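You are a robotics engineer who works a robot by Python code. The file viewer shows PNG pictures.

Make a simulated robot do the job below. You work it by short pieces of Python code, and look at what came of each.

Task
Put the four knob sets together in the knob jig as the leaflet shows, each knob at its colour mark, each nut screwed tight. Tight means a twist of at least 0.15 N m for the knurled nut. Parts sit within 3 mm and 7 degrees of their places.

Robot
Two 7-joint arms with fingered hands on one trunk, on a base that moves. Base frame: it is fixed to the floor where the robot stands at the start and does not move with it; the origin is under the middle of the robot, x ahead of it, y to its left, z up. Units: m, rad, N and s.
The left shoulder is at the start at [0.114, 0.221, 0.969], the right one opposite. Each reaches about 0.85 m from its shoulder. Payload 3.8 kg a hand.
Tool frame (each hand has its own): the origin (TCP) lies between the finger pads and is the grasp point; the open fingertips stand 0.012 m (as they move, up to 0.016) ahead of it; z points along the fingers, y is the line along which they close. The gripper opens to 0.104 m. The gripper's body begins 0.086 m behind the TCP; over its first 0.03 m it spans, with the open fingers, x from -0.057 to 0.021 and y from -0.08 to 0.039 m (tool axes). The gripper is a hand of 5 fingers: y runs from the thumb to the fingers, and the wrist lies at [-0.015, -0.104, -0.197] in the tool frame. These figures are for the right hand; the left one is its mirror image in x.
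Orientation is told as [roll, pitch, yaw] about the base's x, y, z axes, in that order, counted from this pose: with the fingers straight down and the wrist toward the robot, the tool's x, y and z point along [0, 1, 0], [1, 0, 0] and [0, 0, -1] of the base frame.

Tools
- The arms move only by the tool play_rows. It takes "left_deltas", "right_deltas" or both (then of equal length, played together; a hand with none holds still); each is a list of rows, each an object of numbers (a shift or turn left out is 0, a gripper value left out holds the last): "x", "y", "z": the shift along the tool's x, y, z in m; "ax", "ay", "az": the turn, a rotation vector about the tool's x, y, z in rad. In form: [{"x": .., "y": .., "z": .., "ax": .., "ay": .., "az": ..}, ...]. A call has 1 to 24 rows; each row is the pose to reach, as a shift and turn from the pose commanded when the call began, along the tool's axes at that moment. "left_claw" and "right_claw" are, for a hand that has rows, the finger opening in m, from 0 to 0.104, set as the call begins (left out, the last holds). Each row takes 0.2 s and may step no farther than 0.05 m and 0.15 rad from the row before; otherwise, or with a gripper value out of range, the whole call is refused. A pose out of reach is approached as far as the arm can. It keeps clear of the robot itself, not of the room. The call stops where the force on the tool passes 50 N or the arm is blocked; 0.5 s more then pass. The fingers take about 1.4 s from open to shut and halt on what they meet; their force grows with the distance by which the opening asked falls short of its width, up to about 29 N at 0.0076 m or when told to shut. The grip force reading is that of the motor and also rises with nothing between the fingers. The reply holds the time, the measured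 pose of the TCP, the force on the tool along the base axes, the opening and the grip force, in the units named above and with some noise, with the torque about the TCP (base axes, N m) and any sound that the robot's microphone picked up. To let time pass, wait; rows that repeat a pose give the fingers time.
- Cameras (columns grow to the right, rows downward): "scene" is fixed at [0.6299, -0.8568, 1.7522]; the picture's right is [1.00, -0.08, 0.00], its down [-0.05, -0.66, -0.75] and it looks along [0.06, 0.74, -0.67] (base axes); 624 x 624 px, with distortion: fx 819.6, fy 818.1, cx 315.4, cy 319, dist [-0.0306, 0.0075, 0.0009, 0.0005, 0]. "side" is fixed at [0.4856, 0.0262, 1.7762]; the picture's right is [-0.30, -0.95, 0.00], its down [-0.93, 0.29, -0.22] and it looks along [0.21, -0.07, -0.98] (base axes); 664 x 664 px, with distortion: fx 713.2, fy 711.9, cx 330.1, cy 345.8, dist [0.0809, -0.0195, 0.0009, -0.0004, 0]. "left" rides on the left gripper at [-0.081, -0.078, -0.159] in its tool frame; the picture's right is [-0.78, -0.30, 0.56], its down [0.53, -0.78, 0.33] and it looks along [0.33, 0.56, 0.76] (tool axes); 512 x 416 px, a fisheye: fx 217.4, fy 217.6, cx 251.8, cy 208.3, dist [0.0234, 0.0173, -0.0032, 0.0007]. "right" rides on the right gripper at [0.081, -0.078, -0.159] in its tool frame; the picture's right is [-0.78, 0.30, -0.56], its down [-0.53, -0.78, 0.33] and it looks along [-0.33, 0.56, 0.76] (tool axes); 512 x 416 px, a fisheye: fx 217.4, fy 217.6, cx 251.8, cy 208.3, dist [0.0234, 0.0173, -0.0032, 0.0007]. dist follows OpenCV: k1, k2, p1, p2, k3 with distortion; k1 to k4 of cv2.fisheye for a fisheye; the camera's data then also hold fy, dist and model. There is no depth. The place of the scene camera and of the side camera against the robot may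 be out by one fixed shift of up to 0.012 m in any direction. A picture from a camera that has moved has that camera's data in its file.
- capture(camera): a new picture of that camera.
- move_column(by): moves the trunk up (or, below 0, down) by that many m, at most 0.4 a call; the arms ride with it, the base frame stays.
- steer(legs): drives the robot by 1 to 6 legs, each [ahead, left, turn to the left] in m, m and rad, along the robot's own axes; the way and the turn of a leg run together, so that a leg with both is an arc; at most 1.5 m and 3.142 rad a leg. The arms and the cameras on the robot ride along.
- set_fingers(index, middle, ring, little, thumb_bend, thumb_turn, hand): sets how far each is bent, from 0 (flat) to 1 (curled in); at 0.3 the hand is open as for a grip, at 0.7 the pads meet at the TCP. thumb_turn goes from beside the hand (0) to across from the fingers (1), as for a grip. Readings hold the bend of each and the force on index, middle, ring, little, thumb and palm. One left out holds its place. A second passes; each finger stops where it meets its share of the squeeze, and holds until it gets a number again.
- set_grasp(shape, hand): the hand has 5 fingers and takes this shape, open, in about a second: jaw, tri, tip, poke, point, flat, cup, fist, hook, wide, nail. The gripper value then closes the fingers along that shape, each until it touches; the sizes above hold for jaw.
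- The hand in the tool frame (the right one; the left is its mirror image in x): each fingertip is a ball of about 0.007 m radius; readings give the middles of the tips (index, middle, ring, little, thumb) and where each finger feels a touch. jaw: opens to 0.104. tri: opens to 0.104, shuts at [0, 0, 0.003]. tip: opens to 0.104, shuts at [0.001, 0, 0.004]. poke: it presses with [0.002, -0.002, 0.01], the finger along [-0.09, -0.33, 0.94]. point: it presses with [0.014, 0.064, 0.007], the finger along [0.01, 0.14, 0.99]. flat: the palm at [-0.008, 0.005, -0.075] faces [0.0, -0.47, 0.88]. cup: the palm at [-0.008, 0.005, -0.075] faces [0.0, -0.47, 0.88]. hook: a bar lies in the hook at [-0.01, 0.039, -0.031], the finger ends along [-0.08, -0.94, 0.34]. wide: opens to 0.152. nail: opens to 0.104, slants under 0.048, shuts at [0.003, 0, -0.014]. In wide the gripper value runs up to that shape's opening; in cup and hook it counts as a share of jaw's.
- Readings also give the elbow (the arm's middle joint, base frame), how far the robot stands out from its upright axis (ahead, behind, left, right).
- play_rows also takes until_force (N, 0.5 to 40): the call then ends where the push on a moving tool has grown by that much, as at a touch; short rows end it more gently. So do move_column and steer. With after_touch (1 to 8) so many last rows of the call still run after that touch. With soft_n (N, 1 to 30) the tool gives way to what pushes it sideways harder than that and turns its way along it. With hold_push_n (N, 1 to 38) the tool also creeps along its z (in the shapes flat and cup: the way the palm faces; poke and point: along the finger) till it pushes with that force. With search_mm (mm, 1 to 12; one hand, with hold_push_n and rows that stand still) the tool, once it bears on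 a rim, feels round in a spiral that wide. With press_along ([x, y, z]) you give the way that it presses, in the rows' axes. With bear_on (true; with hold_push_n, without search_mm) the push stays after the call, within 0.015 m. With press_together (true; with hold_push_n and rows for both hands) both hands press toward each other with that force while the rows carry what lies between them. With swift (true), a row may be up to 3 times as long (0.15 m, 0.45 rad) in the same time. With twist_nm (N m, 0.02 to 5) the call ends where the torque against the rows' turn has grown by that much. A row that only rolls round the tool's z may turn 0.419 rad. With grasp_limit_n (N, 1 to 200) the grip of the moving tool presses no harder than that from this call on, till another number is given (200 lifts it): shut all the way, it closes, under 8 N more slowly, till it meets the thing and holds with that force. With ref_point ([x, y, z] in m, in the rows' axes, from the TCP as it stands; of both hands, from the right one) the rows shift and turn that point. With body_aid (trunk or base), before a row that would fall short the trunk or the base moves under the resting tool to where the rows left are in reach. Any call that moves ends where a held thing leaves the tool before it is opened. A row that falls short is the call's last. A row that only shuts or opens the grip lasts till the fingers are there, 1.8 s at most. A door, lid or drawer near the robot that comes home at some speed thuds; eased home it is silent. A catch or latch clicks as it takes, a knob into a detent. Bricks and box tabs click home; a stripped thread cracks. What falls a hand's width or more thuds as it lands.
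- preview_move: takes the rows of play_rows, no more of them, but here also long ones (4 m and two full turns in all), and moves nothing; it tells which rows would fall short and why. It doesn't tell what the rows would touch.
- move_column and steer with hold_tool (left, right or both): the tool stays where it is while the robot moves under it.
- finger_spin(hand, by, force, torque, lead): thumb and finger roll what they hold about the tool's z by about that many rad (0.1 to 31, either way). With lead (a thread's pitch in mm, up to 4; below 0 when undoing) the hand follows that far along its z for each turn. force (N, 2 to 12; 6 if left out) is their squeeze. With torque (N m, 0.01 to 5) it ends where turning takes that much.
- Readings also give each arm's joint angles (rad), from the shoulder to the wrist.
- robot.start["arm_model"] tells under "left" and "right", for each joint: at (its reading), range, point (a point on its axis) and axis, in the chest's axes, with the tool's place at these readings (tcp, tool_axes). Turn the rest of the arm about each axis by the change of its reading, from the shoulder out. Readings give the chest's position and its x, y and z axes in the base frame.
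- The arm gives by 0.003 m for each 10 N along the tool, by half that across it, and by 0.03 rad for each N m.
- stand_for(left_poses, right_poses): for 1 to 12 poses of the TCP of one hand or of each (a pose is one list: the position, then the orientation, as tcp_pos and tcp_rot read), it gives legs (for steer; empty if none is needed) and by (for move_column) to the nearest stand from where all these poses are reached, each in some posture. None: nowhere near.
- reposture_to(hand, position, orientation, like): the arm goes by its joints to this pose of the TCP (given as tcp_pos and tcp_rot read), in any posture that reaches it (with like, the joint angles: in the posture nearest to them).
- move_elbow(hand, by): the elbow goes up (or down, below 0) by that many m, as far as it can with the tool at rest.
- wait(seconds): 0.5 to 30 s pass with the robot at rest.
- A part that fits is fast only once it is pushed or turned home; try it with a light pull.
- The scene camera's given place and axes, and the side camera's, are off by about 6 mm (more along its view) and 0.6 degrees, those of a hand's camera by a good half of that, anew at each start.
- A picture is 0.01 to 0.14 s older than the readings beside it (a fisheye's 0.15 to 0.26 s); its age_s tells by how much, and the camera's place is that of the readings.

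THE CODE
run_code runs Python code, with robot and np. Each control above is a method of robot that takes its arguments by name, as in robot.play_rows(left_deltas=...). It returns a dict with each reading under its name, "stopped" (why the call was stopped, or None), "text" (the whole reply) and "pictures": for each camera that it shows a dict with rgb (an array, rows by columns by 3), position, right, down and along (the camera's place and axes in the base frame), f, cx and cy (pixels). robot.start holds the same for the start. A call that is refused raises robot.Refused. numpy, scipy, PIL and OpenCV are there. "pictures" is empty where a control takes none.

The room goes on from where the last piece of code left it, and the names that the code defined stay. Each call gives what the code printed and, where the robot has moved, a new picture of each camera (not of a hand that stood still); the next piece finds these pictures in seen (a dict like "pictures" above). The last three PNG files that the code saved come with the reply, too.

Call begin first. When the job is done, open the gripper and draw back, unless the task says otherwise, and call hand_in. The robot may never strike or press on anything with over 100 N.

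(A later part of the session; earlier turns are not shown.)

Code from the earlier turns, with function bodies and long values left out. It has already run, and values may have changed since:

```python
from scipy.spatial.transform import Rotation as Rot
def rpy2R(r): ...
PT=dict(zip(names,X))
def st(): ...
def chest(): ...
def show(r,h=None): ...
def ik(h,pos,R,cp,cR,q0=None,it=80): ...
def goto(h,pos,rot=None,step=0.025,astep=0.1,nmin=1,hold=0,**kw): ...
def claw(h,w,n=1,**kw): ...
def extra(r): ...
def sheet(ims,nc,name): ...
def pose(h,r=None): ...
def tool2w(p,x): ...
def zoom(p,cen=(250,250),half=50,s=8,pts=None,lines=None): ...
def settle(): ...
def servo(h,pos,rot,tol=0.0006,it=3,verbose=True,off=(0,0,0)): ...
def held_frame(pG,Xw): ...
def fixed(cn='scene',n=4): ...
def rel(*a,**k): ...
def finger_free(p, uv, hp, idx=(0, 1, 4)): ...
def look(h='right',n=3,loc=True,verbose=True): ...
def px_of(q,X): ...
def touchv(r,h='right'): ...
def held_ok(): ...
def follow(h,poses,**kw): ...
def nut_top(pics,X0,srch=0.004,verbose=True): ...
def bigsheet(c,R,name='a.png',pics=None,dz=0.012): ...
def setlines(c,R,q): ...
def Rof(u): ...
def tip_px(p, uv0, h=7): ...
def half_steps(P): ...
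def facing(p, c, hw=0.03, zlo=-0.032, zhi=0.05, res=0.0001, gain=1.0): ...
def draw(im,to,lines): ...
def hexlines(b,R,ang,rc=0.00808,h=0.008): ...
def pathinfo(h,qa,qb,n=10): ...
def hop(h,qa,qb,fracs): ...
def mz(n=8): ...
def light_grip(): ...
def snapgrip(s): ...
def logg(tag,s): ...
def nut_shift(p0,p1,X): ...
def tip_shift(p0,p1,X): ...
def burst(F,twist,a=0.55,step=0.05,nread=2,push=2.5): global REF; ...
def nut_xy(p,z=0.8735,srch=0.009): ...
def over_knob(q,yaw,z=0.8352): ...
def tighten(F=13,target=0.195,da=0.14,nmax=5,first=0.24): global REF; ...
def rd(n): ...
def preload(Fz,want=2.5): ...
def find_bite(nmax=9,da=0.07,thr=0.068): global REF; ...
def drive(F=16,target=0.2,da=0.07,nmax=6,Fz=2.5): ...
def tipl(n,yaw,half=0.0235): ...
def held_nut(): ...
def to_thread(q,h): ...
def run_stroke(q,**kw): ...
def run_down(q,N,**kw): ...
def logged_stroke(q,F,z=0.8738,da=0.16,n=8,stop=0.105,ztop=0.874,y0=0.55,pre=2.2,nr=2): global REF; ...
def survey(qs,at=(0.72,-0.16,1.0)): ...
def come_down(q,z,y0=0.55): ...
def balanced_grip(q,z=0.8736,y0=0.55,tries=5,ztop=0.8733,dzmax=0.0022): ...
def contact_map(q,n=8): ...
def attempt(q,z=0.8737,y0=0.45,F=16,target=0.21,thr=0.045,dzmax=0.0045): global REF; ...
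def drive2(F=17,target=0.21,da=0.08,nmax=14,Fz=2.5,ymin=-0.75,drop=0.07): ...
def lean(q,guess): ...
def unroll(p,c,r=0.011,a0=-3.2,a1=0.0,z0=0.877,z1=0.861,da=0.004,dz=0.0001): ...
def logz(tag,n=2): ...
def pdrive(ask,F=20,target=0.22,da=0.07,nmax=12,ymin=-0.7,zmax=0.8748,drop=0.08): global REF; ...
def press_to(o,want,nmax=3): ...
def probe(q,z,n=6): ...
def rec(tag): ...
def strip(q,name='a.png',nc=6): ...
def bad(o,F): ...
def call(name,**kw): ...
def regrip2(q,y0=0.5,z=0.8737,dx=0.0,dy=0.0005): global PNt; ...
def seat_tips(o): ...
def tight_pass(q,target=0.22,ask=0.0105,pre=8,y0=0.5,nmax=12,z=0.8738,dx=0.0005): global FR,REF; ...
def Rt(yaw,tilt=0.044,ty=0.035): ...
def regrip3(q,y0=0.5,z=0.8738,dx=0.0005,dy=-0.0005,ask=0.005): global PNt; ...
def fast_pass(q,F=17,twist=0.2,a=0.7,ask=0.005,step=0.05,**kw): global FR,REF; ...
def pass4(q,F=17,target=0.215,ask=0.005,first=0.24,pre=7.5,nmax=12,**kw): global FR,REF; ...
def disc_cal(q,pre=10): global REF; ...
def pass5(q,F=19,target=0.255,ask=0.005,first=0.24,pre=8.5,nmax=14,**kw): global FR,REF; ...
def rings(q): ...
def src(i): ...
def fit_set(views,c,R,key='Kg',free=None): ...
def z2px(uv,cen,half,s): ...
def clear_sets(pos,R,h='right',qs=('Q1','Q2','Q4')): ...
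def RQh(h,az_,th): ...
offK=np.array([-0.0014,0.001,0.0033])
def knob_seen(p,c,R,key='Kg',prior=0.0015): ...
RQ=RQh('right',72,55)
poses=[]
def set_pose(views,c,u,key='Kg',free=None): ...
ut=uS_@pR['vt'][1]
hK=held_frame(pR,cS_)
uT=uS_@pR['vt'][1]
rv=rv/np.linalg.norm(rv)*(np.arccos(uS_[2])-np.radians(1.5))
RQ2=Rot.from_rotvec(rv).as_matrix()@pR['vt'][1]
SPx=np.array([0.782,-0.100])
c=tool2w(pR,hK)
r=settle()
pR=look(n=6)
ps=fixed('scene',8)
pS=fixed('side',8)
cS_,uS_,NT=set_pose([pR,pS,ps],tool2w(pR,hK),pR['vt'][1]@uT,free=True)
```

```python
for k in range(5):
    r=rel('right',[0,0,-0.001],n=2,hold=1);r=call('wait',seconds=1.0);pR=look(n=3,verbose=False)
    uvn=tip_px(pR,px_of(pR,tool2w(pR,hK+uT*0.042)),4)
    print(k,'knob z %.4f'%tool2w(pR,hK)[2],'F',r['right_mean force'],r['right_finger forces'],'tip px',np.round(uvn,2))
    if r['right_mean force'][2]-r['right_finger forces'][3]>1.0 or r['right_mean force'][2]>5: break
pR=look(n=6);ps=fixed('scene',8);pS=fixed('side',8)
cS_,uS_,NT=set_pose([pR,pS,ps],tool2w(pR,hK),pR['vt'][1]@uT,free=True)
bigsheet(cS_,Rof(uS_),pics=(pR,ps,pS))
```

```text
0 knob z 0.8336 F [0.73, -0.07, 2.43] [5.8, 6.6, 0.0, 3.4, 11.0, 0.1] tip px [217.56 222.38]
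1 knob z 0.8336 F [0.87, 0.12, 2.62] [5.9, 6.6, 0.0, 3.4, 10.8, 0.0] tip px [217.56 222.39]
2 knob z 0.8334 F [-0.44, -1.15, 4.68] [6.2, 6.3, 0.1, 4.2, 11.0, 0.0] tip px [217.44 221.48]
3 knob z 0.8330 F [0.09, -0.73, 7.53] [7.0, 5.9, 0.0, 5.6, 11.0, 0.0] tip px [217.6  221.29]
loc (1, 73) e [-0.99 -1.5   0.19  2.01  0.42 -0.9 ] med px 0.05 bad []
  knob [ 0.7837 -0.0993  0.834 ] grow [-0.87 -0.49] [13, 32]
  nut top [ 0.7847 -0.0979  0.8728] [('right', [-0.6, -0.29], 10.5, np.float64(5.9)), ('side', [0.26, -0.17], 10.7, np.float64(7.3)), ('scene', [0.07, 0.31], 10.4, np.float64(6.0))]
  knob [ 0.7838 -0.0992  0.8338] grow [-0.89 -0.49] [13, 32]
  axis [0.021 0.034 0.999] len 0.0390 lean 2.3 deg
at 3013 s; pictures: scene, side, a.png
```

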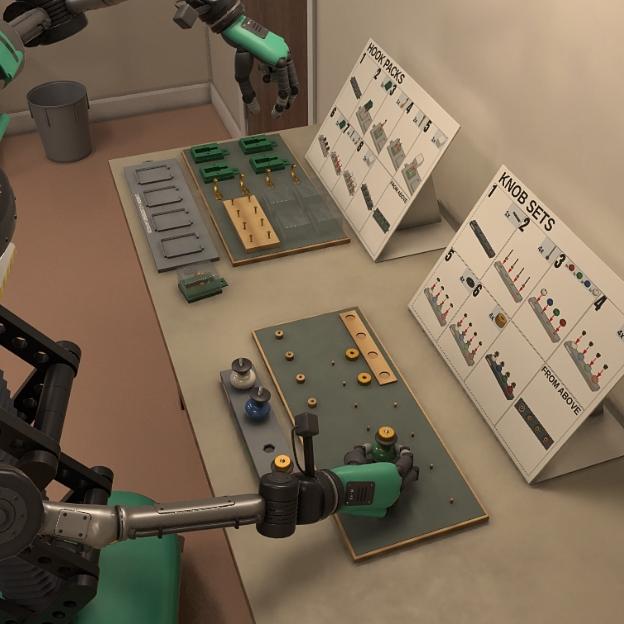

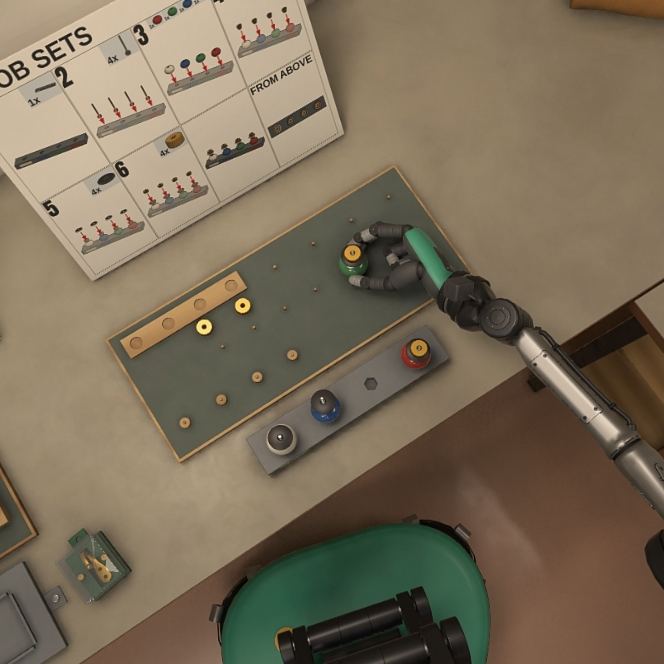

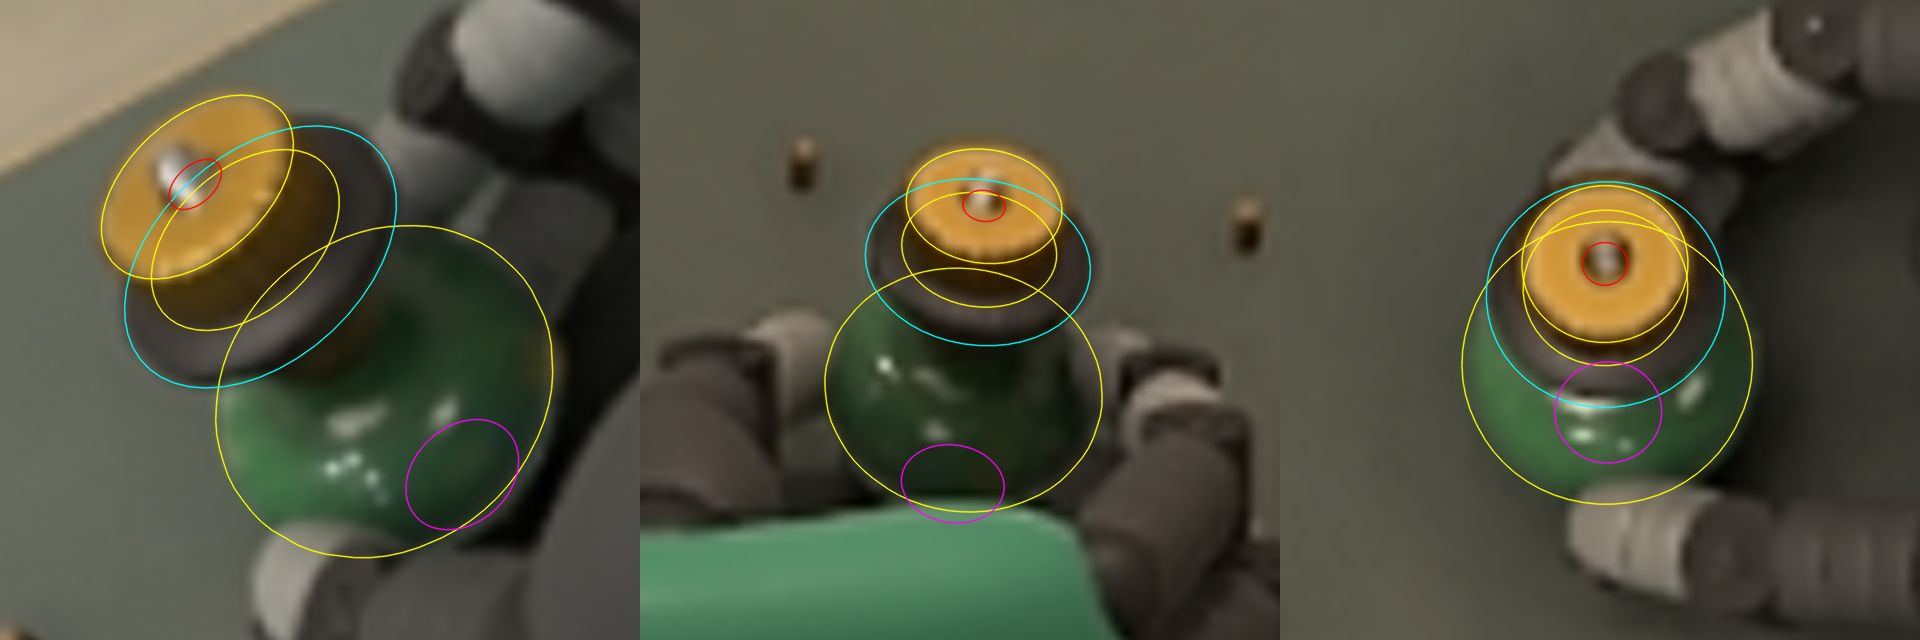

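```python
r=claw('right',0.0,n=4,grasp_limit_n=5);print(r['right_finger forces'],r['right_width'],r['right_force'])
r=claw('right',0.0,n=4,grasp_limit_n=2);print(r['right_finger forces'],r['right_width'],r['right_force'])
r=claw('right',0.056,n=4);r=call('wait',seconds=1.0);show(r,'right');print(extra(r))
pR=look(n=6);ps=fixed('scene',8);pS=fixed('side',8)
cS_,uS_,NT=set_pose([pR,pS,ps],cS_,[0,0,1.],free=True)
bigsheet(cS_,Rof(uS_),pics=(pR,ps,pS))
```

```text
[4.5, 3.1, 0.0, 5.9, 5.3, 0.0] 0.0302 [-0.6, -1.0, 8.6]
[2.7, 1.5, 0.0, 7.9, 2.8, 0.0] 0.0293 [-2.5, 1.3, 10.5]
t=3019.6 stopped=None
 right pos [ 0.7827 -0.1056  0.8372] rot [ 1.055  0.002 -0.322] F [-0.8, 0.2, 3.0] M [-0.24, 0.04, -0.03] w 0.0574 gf 0.0 ff [0.0, 0.0, 0.1, 3.3, 0.0, 0.2] q [ 0.47  0.58 -0.71  1.18  1.8  -0.23  0.12]
[]
loc (1, 73) e [-1.75  0.46 -1.24  1.03  0.36  0.99] med px 0.05 bad []
  knob [ 0.7835 -0.1006  0.8335] grow [-0.8  -0.54] [35, 42]
  nut top [ 0.7831 -0.1021  0.8727] [('right', [-0.71, -0.24], 10.9, np.float64(6.4)), ('side', [0.34, -0.26], 10.7, np.float64(7.1)), ('scene', [0.12, 0.53], 10.6, np.float64(7.2))]
  knob [ 0.7834 -0.1007  0.8335] grow [-0.78 -0.54] [34, 43]
  axis [-0.009 -0.034  0.999] len 0.0392 lean 2.0 deg
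at 3020 s; pictures: scene, right, side, a.png
```

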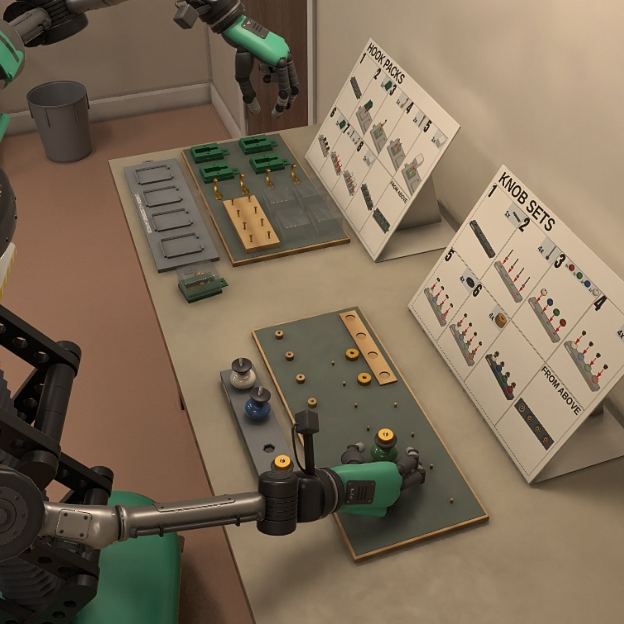

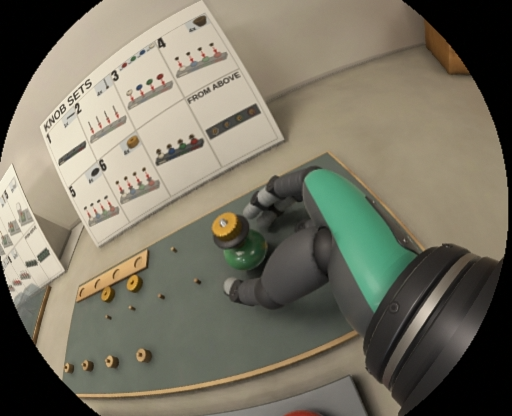

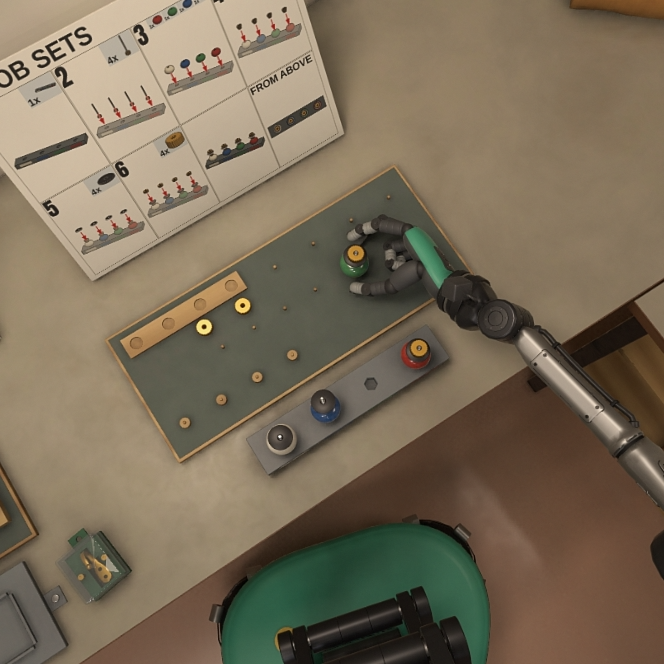

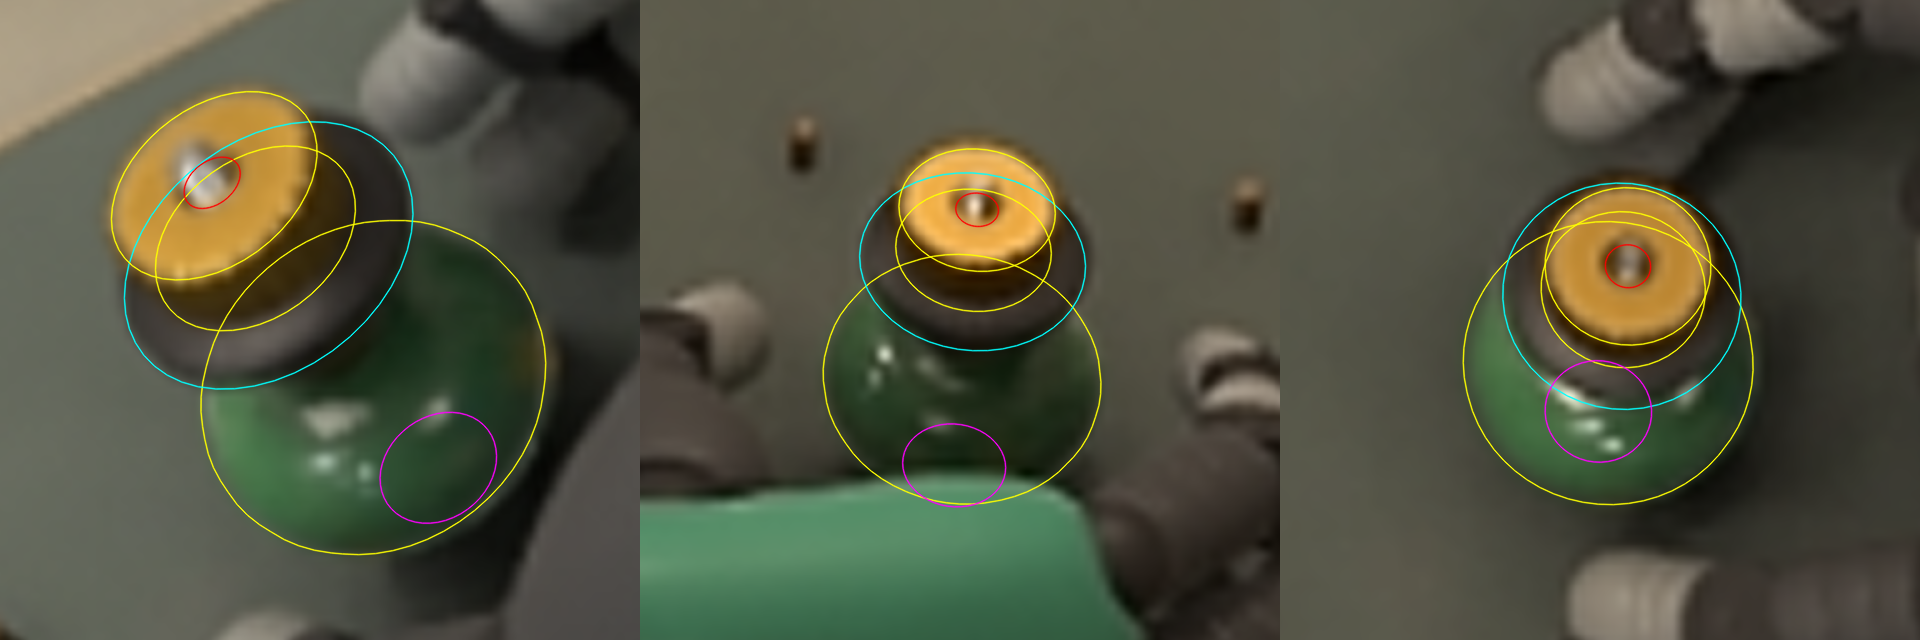

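```python
zR=pose('right')[1][:,2]
r=rel('right',[0,0,0.004],n=3)
r=rel('right',-zR*0.05,n=12,until_force=3);print(r['stopped'])
assert not r['stopped']
r=rel('right',[0.0,-0.03,0.10],n=6);r=goto('right',[0.68,-0.22,1.1],None,step=0.02);r=settle();show(r,'right')
cp,cR=chest();qr=np.array(st()['right_joint angles'])
qr2,e,m,j,el=ik('right',np.array([0.68,-0.2,1.1]),rpy2R([0,0,0.1]),cp,cR,q0=[1.25,1.2,-1.0,2.08,-1.98,1.36,-2.42],it=15);print(np.round(qr2,2),e,m)
pathinfo('right',qr,qr2,10)
```

```text
None
t=3027.8 stopped=None
 right pos [ 0.6791 -0.2207  1.1008] rot [ 1.074  0.018 -0.316] F [0.1, 0.5, 0.4] M [-0.04, 0.01, 0.01] w 0.0575 gf 0.1 ff [0.0, 0.1, 0.1, 0.0, 0.1, 0.0] q [ 0.41  1.62 -0.62  2.02  2.12 -0.19  0.62]
[ 1.23  1.18 -1.02  2.03 -2.03  1.3  -2.43] 2.811767167362291e-16 0.48597934851183
   [ 0.705 -0.229  1.117] zmin 1.070 xmax 0.768 y -0.35..-0.22 elb [ 0.23 -0.47  1.26]
   [ 0.727 -0.228  1.153] zmin 1.092 xmax 0.766 y -0.34..-0.19 elb [ 0.24 -0.46  1.25]
   [ 0.733 -0.209  1.2  ] zmin 1.102 xmax 0.748 y -0.33..-0.15 elb [ 0.25 -0.46  1.24]
   [ 0.719 -0.171  1.243] zmin 1.090 xmax 0.748 y -0.32..-0.11 elb [ 0.26 -0.46  1.23]
   [ 0.684 -0.123  1.262] zmin 1.128 xmax 0.713 y -0.31..-0.08 elb [ 0.27 -0.46  1.22]
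   [ 0.643 -0.081  1.247] zmin 1.144 xmax 0.698 y -0.29..-0.05 elb [ 0.28 -0.45  1.22]
   [ 0.613 -0.062  1.199] zmin 1.124 xmax 0.695 y -0.27..-0.05 elb [ 0.29 -0.45  1.22]
   [ 0.609 -0.077  1.14 ] zmin 1.095 xmax 0.704 y -0.26..-0.07 elb [ 0.31 -0.45  1.22]
   [ 0.636 -0.128  1.099] zmin 1.072 xmax 0.732 y -0.24..-0.12 elb [ 0.32 -0.44  1.22]
   [ 0.68 -0.2   1.1 ] zmin 1.085 xmax 0.763 y -0.25..-0.11 elb [ 0.33 -0.43  1.22]
at 3028 s; pictures: scene, right, side
```

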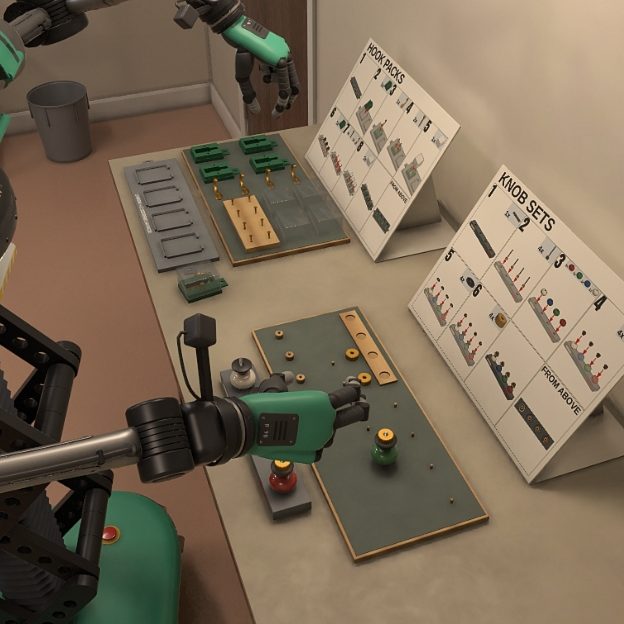

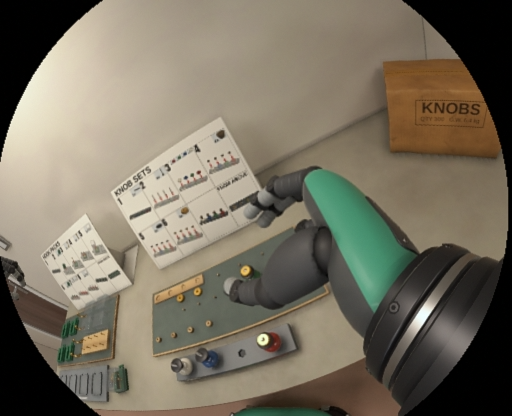

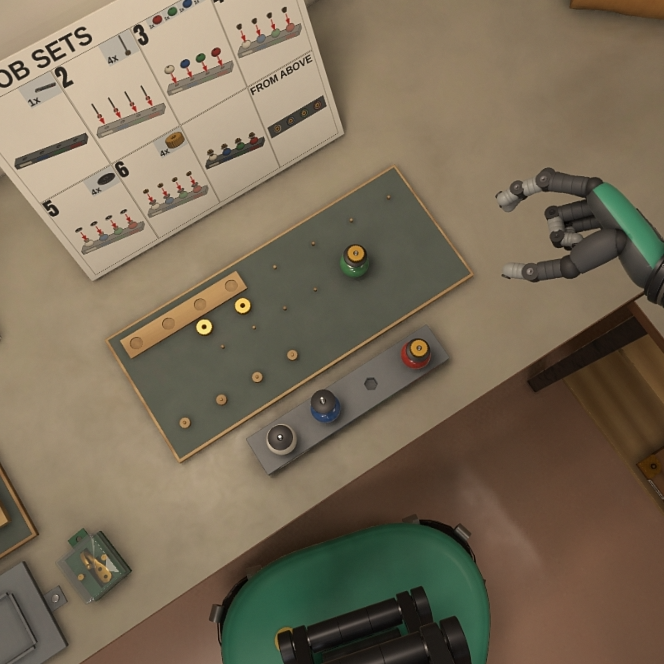

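```python
ps=fixed('scene',40);pS=fixed('side',12);pR=look(n=8)
NTg=nut_top([pR,pS,ps],[0.7831,-0.1021,0.8727]);hb=np.r_[NTg[:2],0.8115]
im,to,e_,d_=facing(ps,hb+[0,0,0.01],hw=0.025,zlo=-0.025,zhi=0.02,res=0.00005,gain=0.55)
ims=[im,draw(im,to,hexlines(hb,np.eye(3),0.0,rc=0.0075)[:1])]
sheet(ims,2,'a.png')
L=sum([rings(q) for q in ['Q1','Q2','Q3','Q4']],[])
sheet([zoom(pS,(350,400),100,6,lines=L)],1,'b.png')
```

```text
loc (2, 73) e [-1.8   0.05  0.37 -0.92 -0.09 -0.14] med px 0.08 bad []
  nut top [ 0.7829 -0.1021  0.8732] [('right', [-0.46, 0.2], 10.7, np.float64(4.9)), ('side', [0.28, -0.25], 10.6, np.float64(7.2)), ('scene', [0.21, 0.07], 10.6, np.float64(7.2))]
at 3028 s; pictures: a.png, b.png
```

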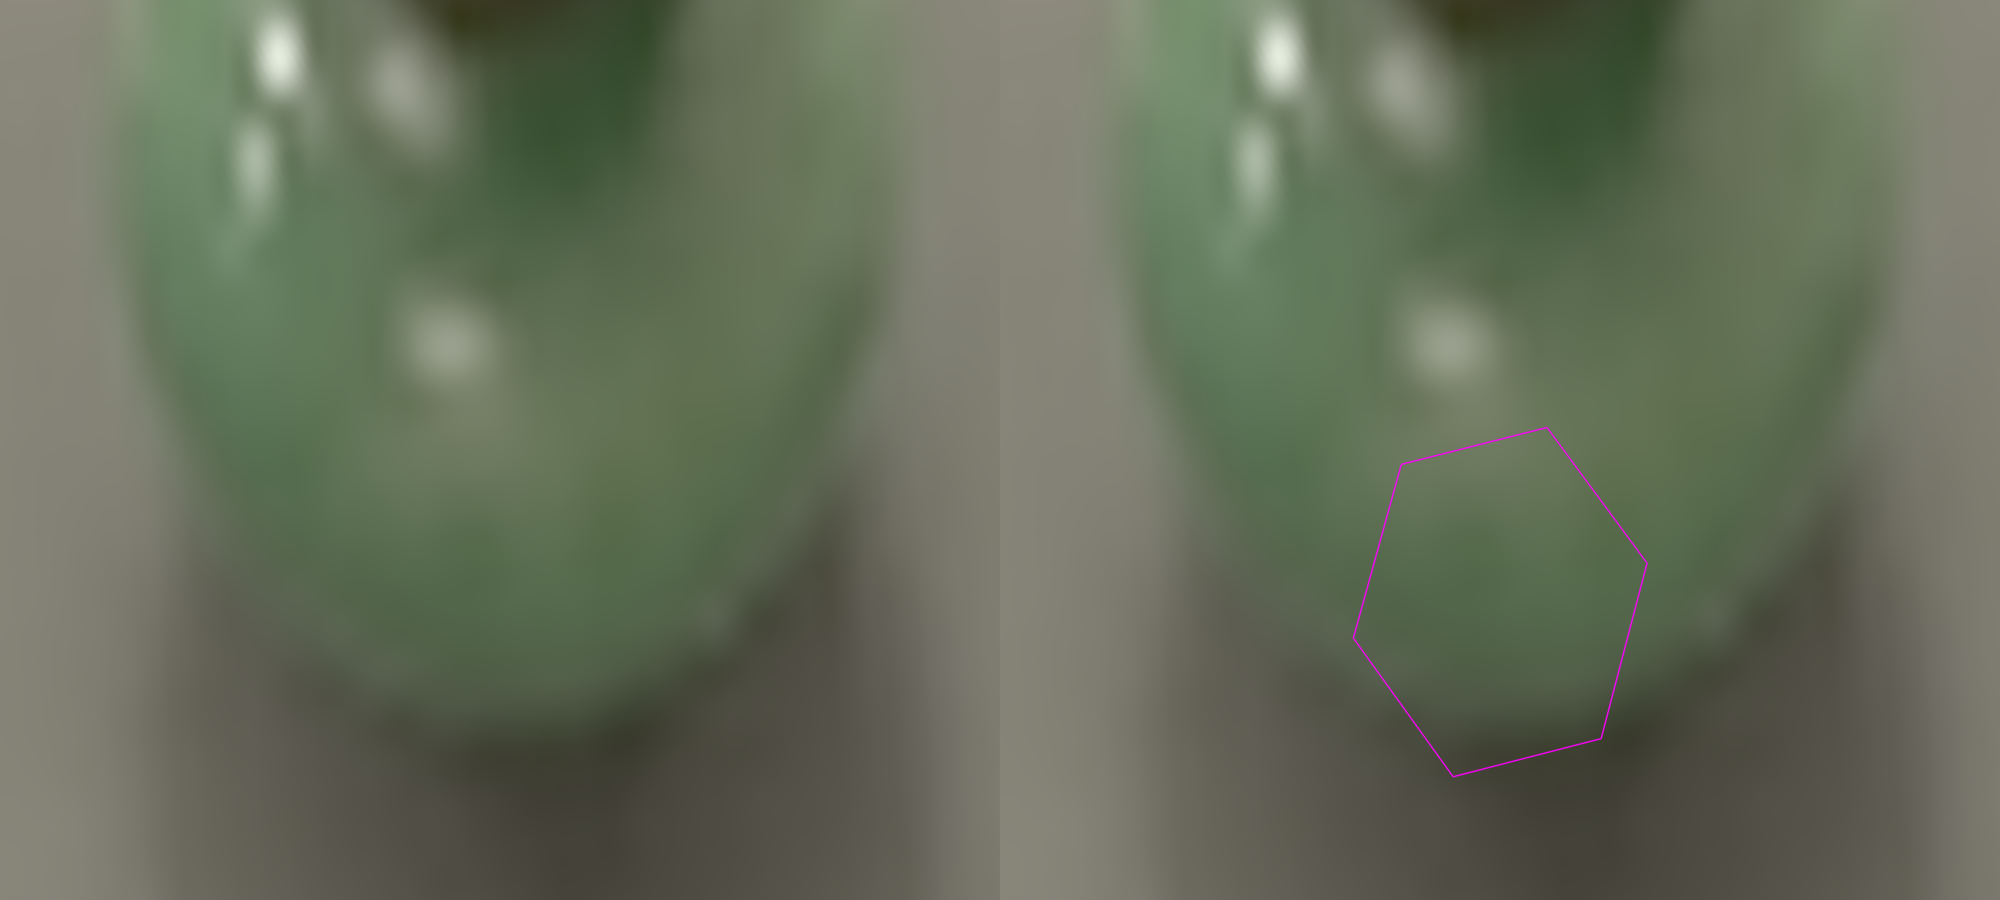

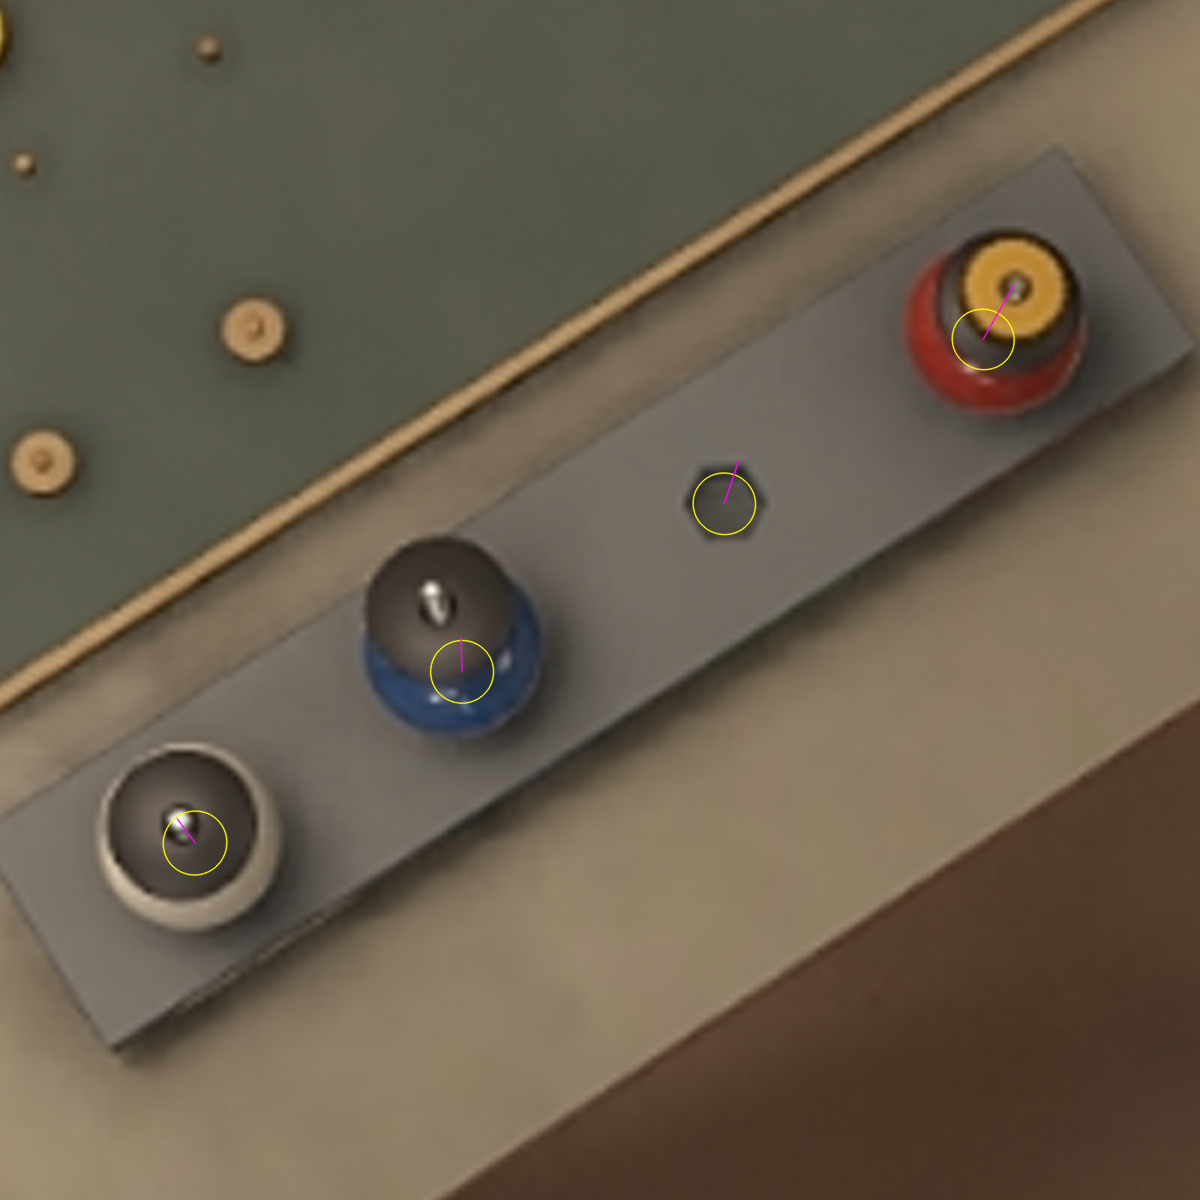

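```python
try: hop('right',qr,qr2,[0.3,0.55,0.8,1.0])
except robot.Refused as e: print('refused',e)
r=call('move_column',by=-0.08);show(r);print(extra(r),r['chest position'])
YG=-0.2;R=rpy2R([0,0,YG])
r=goto('right',np.r_[NTg[:2],0.93]-R@offK,[0,0,YG],step=0.02,right_claw=0.054);r=settle();show(r,'right')
pR=look(n=6);ps=fixed('scene',8);pS=fixed('side',8)
NTg=nut_top([pR,ps],NTg);cg=fit_set([pR,ps],[0.7834,-0.1007,0.8335],np.eye(3))
bigsheet(cg,np.eye(3),pics=(pR,ps))
```

```text
t=3029.8 stopped=None
 right pos [ 0.7332 -0.2088  1.2002] rot [-1.23  -0.618  1.513] F [0.1, -0.5, -0.4] M [0.0, -0.02, -0.01] w 0.0575 gf 0.0 ff [0.0, 0.1, 0.0, 0.0, 0.1, 0.0] q [ 0.62  1.48 -0.7   2.03  0.86  0.25 -0.29]
t=3031.6 stopped=None
 right pos [ 0.6628 -0.1005  1.2582] rot [-2.477  0.797  1.734] F [0.7, 2.0, -0.3] M [0.01, 0.0, 0.02] w 0.0575 gf 0.1 ff [0.0, 0.0, 0.1, 0.0, 0.0, 0.0] q [ 0.9   1.39 -0.88  2.03 -0.15  0.63 -1.08]
t=3033.4 stopped=None
 right pos [ 0.6079 -0.0794  1.1361] rot [ 1.095  0.669 -0.008] F [0.1, -0.1, 0.1] M [0.01, -0.02, 0.0] w 0.0575 gf 0.0 ff [0.0, 0.0, 0.0, 0.1, 0.1, 0.1] q [ 1.04  1.27 -0.93  2.03 -1.2   1.   -1.83]
t=3035.1 stopped=None
 right pos [ 0.6792 -0.2013  1.0947] rot [0.001 0.004 0.101] F [-0.3, -0.1, -0.4] M [0.0, 0.0, -0.02] w 0.0577 gf 0.0 ff [0.1, 0.0, 0.0, 0.0, 0.0, 0.1] q [ 1.23  1.18 -1.03  2.03 -2.03  1.3  -2.43]
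t=3036.6 stopped=None
 left pos [0.639  0.332  1.0819] rot [ 0.002 -0.009 -0.251] F [0.5, -0.5, 0.2] M [0.04, -0.01, -0.01] w 0.0183 gf 0.1 ff [0.0, 0.0, 0.0, 0.1, 0.0, 0.1] q [ 0.92  1.36 -0.44  2.15  1.37 -1.39  0.45]
 right pos [ 0.6768 -0.2003  1.0181] rot [ 0.    -0.001  0.101] F [0.0, 0.6, 1.0] M [0.02, 0.01, -0.01] w 0.0577 gf 0.0 ff [0.0, 0.1, 0.0, 0.0, 0.0, 0.1] q [ 1.11  1.2  -0.82  2.11 -2.06  1.36 -2.43]
[] [0.1824, 0.0472, 1.182]
t=3039.4 stopped=None
 right pos [ 0.7838 -0.0983  0.9323] rot [ 0.005  0.    -0.201] F [-0.7, -0.3, -0.8] M [-0.03, 0.05, -0.01] w 0.0544 gf 0.1 ff [0.0, 0.1, 0.0, 0.0, 0.1, 0.0] q [ 1.19  0.63 -1.06  1.65 -2.52  1.46 -2.1 ]
loc (7, 35) e [ 0.05  0.25 -0.81  0.3  -0.65  1.02] med px 0.04 bad []
  nut top [ 0.7832 -0.1016  0.8725] [('right', [-0.07, 0.02], 10.9, np.float64(5.5)), ('scene', [0.1, 0.02], 10.7, np.float64(7.2))]
  knob [ 0.7835 -0.1012  0.8333] grow [-0.28 -0.34] [42, 36]
at 3039 s; pictures: scene, right, left, side, a.png
```

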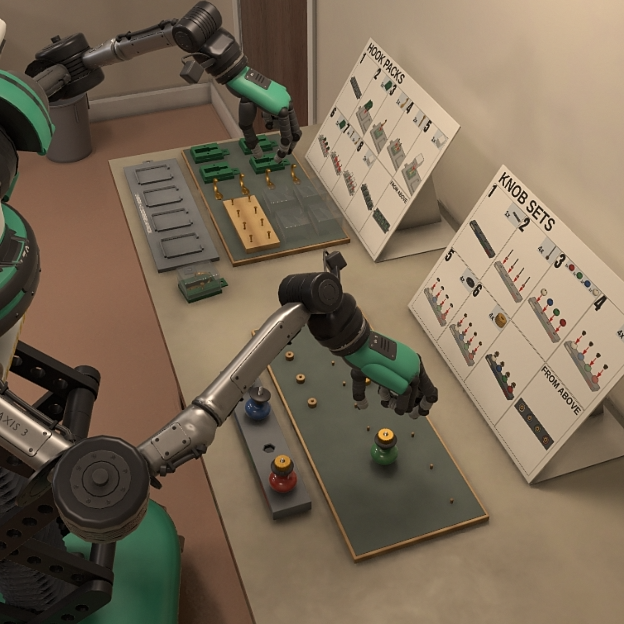

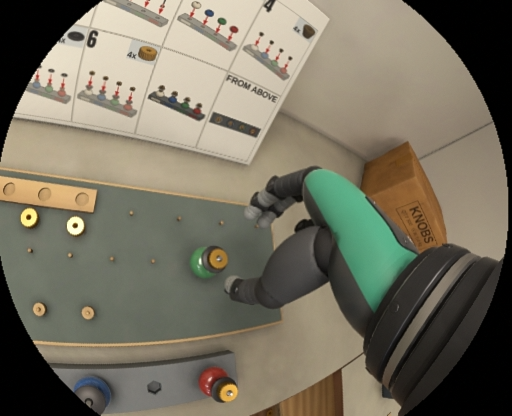

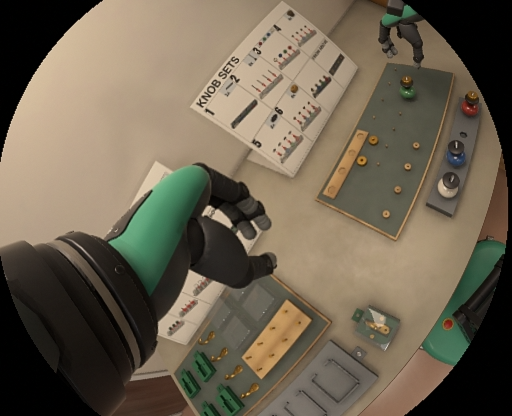

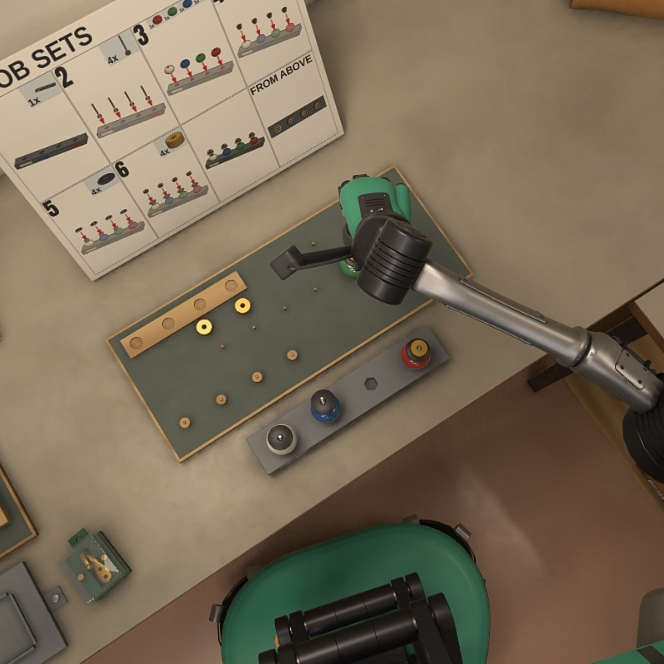

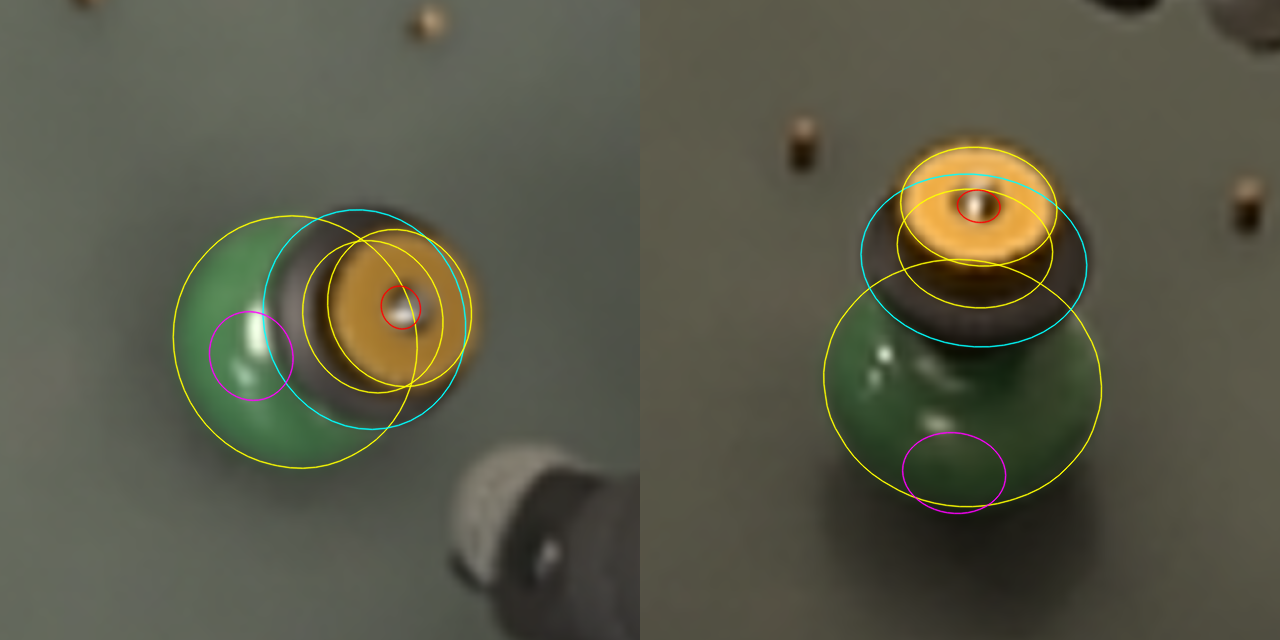

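```python
PT['G']=np.r_[(cg[:2]+NTg[:2])/2,0.8333]
pG=over_knob('G',YG,z=0.8335)
assert pG is not None
s=settle();print(touchv(s))
r=claw('right',0.0,n=4,grasp_limit_n=3);r=claw('right',0.0,n=3,grasp_limit_n=8);r=settle();show(r,'right');print(touchv(r).tolist())
pA=look(n=5,verbose=False);ps=fixed('scene',6)
NT2=nut_top([pA,ps],NTg);print('nut moved',np.round((NT2-NTg)*1e3,1))
sheet([zoom(q,px_of(q,cg+[0,0,0.015]),40,8,lines=setlines(cg,np.eye(3),q)) for q in (pG,pA,ps)],3,'a.png')
```

```text
fine [-1.23  0.84  1.05]
  fine [ 0.5  -0.21  0.16]
None
t=3051.2 stopped=None
 right pos [ 0.7824 -0.0998  0.8374] rot [ 0.005  0.    -0.201] F [0.4, 0.7, 0.0] M [-0.01, -0.03, 0.02] w 0.0307 gf 8.0 ff [4.3, 3.9, 0.1, 0.0, 8.1, 0.0] q [ 1.06  0.61 -1.14  1.56 -2.64  1.28 -2.04]
[[0.007, 0.0166, 0.004], [-0.0073, 0.0169, 0.0044], [nan, nan, nan], [nan, nan, nan], [-0.0005, -0.0193, 0.0039]]
  nut top [ 0.7832 -0.1016  0.8725] [('right', [-0.04, 0.55], 10.2, np.float64(3.4)), ('scene', [0.17, 2.2], 11.0, np.float64(0.0))]
nut moved [0. 0. 0.]
at 3051 s; pictures: scene, right, side, a.png
```

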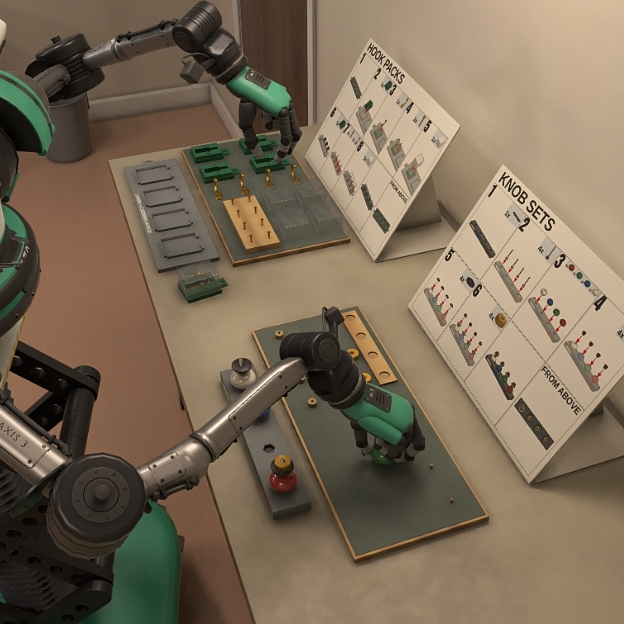

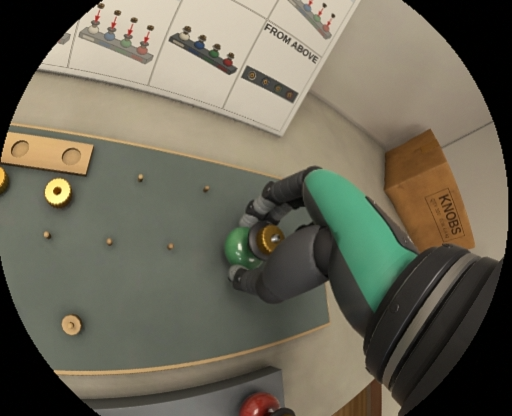

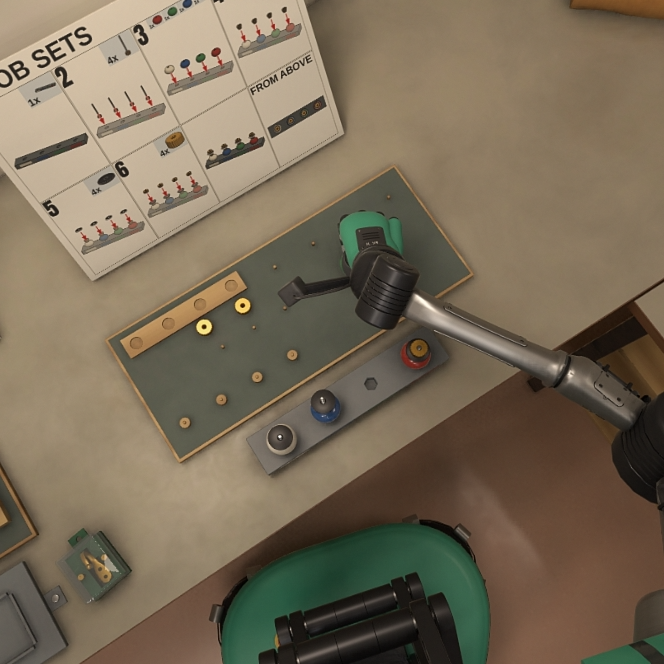

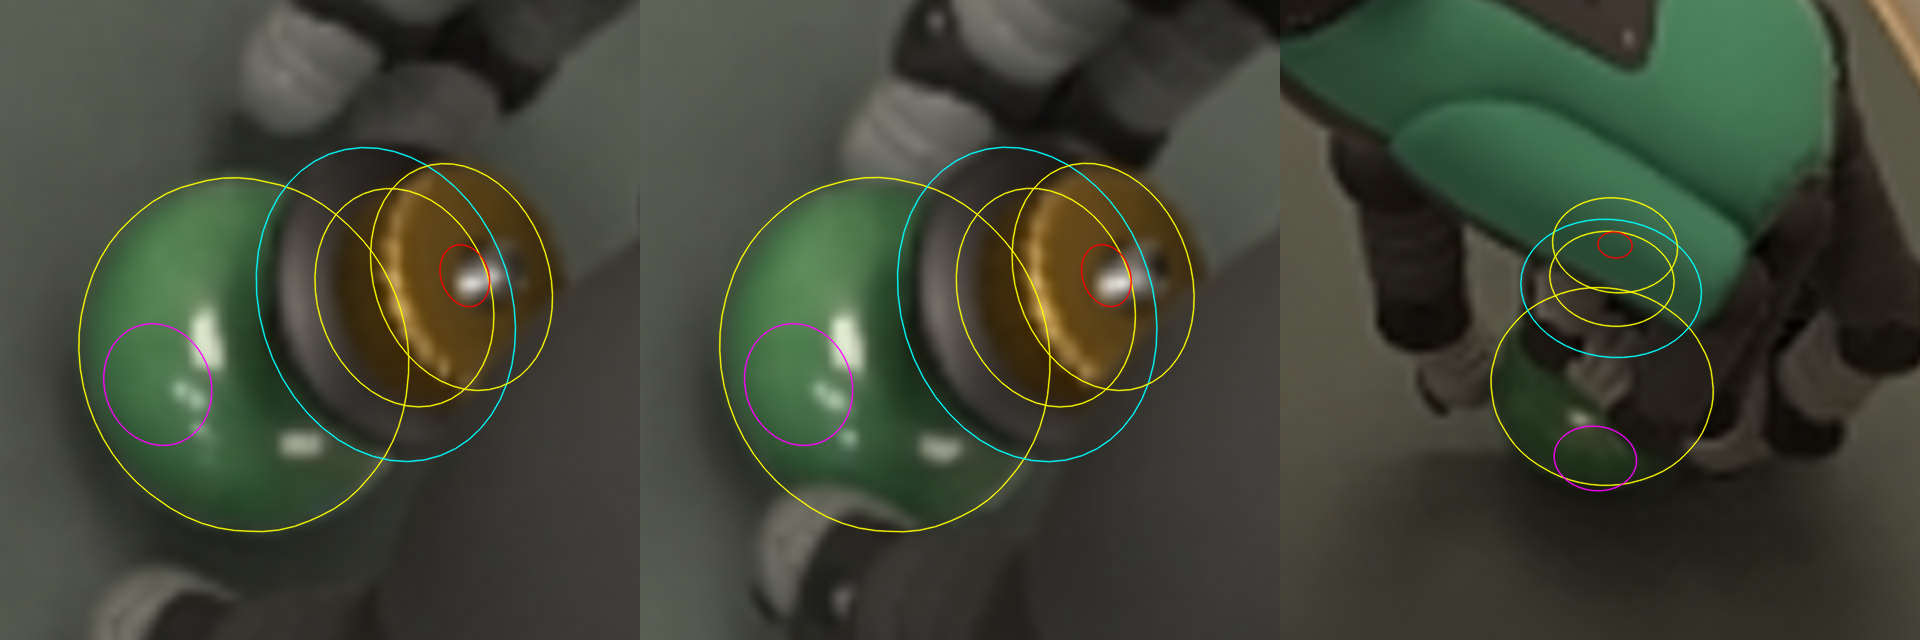

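```python
hH=held_frame(pA,np.r_[PT['G'][:2],0.8115]);print(np.round(hH*1e3,1))
uvT=px_of(pA,np.r_[NTg[:2],0.8755]);a0=tip_px(pA,tip_px(pA,uvT,5),5)
r=claw('right',0.0,n=2,grasp_limit_n=10)
r=rel('right',[0,0,0.02],n=6);r=settle();pB=look(verbose=False);print('tip px shift',np.round(tip_px(pB,a0,5)-a0,2),r['right_finger forces'])
assert held_ok()
r=rel('right',[0,0,0.03],n=4)
YP=0.32;R=rpy2R([0,0,YP]);H3=np.array([0.6181,-0.0722,0.82])
r=goto('right',np.r_[0.70,-0.05,0.875]-R@hH,[0,0,YP],step=0.01,astep=0.05)
r=goto('right',H3+[0,0,0.045]-R@hH,[0,0,YP],step=0.008,until_force=3.5);assert held_ok() and not r['stopped']
p=servo('right',H3+[0,0,0.03],[0,0,YP],off=hH,tol=0.001,it=1)
r=rel('right',H3+[0,0,0.008]-tool2w(p,hH),n=8,until_force=2.5);assert not r['stopped']
p=servo('right',H3+[0,0,0.003],[0,0,YP],off=hH,tol=0.0004,it=4)
print('tip px shift',np.round(tip_px(p,a0,5)-a0,2));ps=fixed('scene',8)
c=tool2w(p,hH)+[0,0,0.0218]
sheet([zoom(q,px_of(q,c+[0,0,0.01]),45,7,lines=setlines(c,np.eye(3),q)) for q in (p,ps)],2,'a.png')
```

```text
[-1.6  1.5 24.9]
tip px shift [0.39 0.02] [5.2, 5.6, 0.0, 0.0, 10.2, 0.0]
 servo err [  0.69   0.19 -14.97] [-3.8 -0.8 -5.7]
 servo err [-0.72  0.41  1.31] [-4.7 -0.8 -7.3]
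 servo err [ 0.78  0.41 -5.56] [-4.5 -0.5 -7. ]
 servo err [ 0.48 -0.24 -0.85] [ 4.5 -2.5  2.6]
 servo err [-0.85  0.78  0.35] [ 4.2 -1.3  1.9]
 servo err [-0.05 -0.15  0.12] [ 4.3 -1.6  2. ]
tip px shift [-0.45 -1.37]
at 3069 s; pictures: scene, right, side, a.png
```

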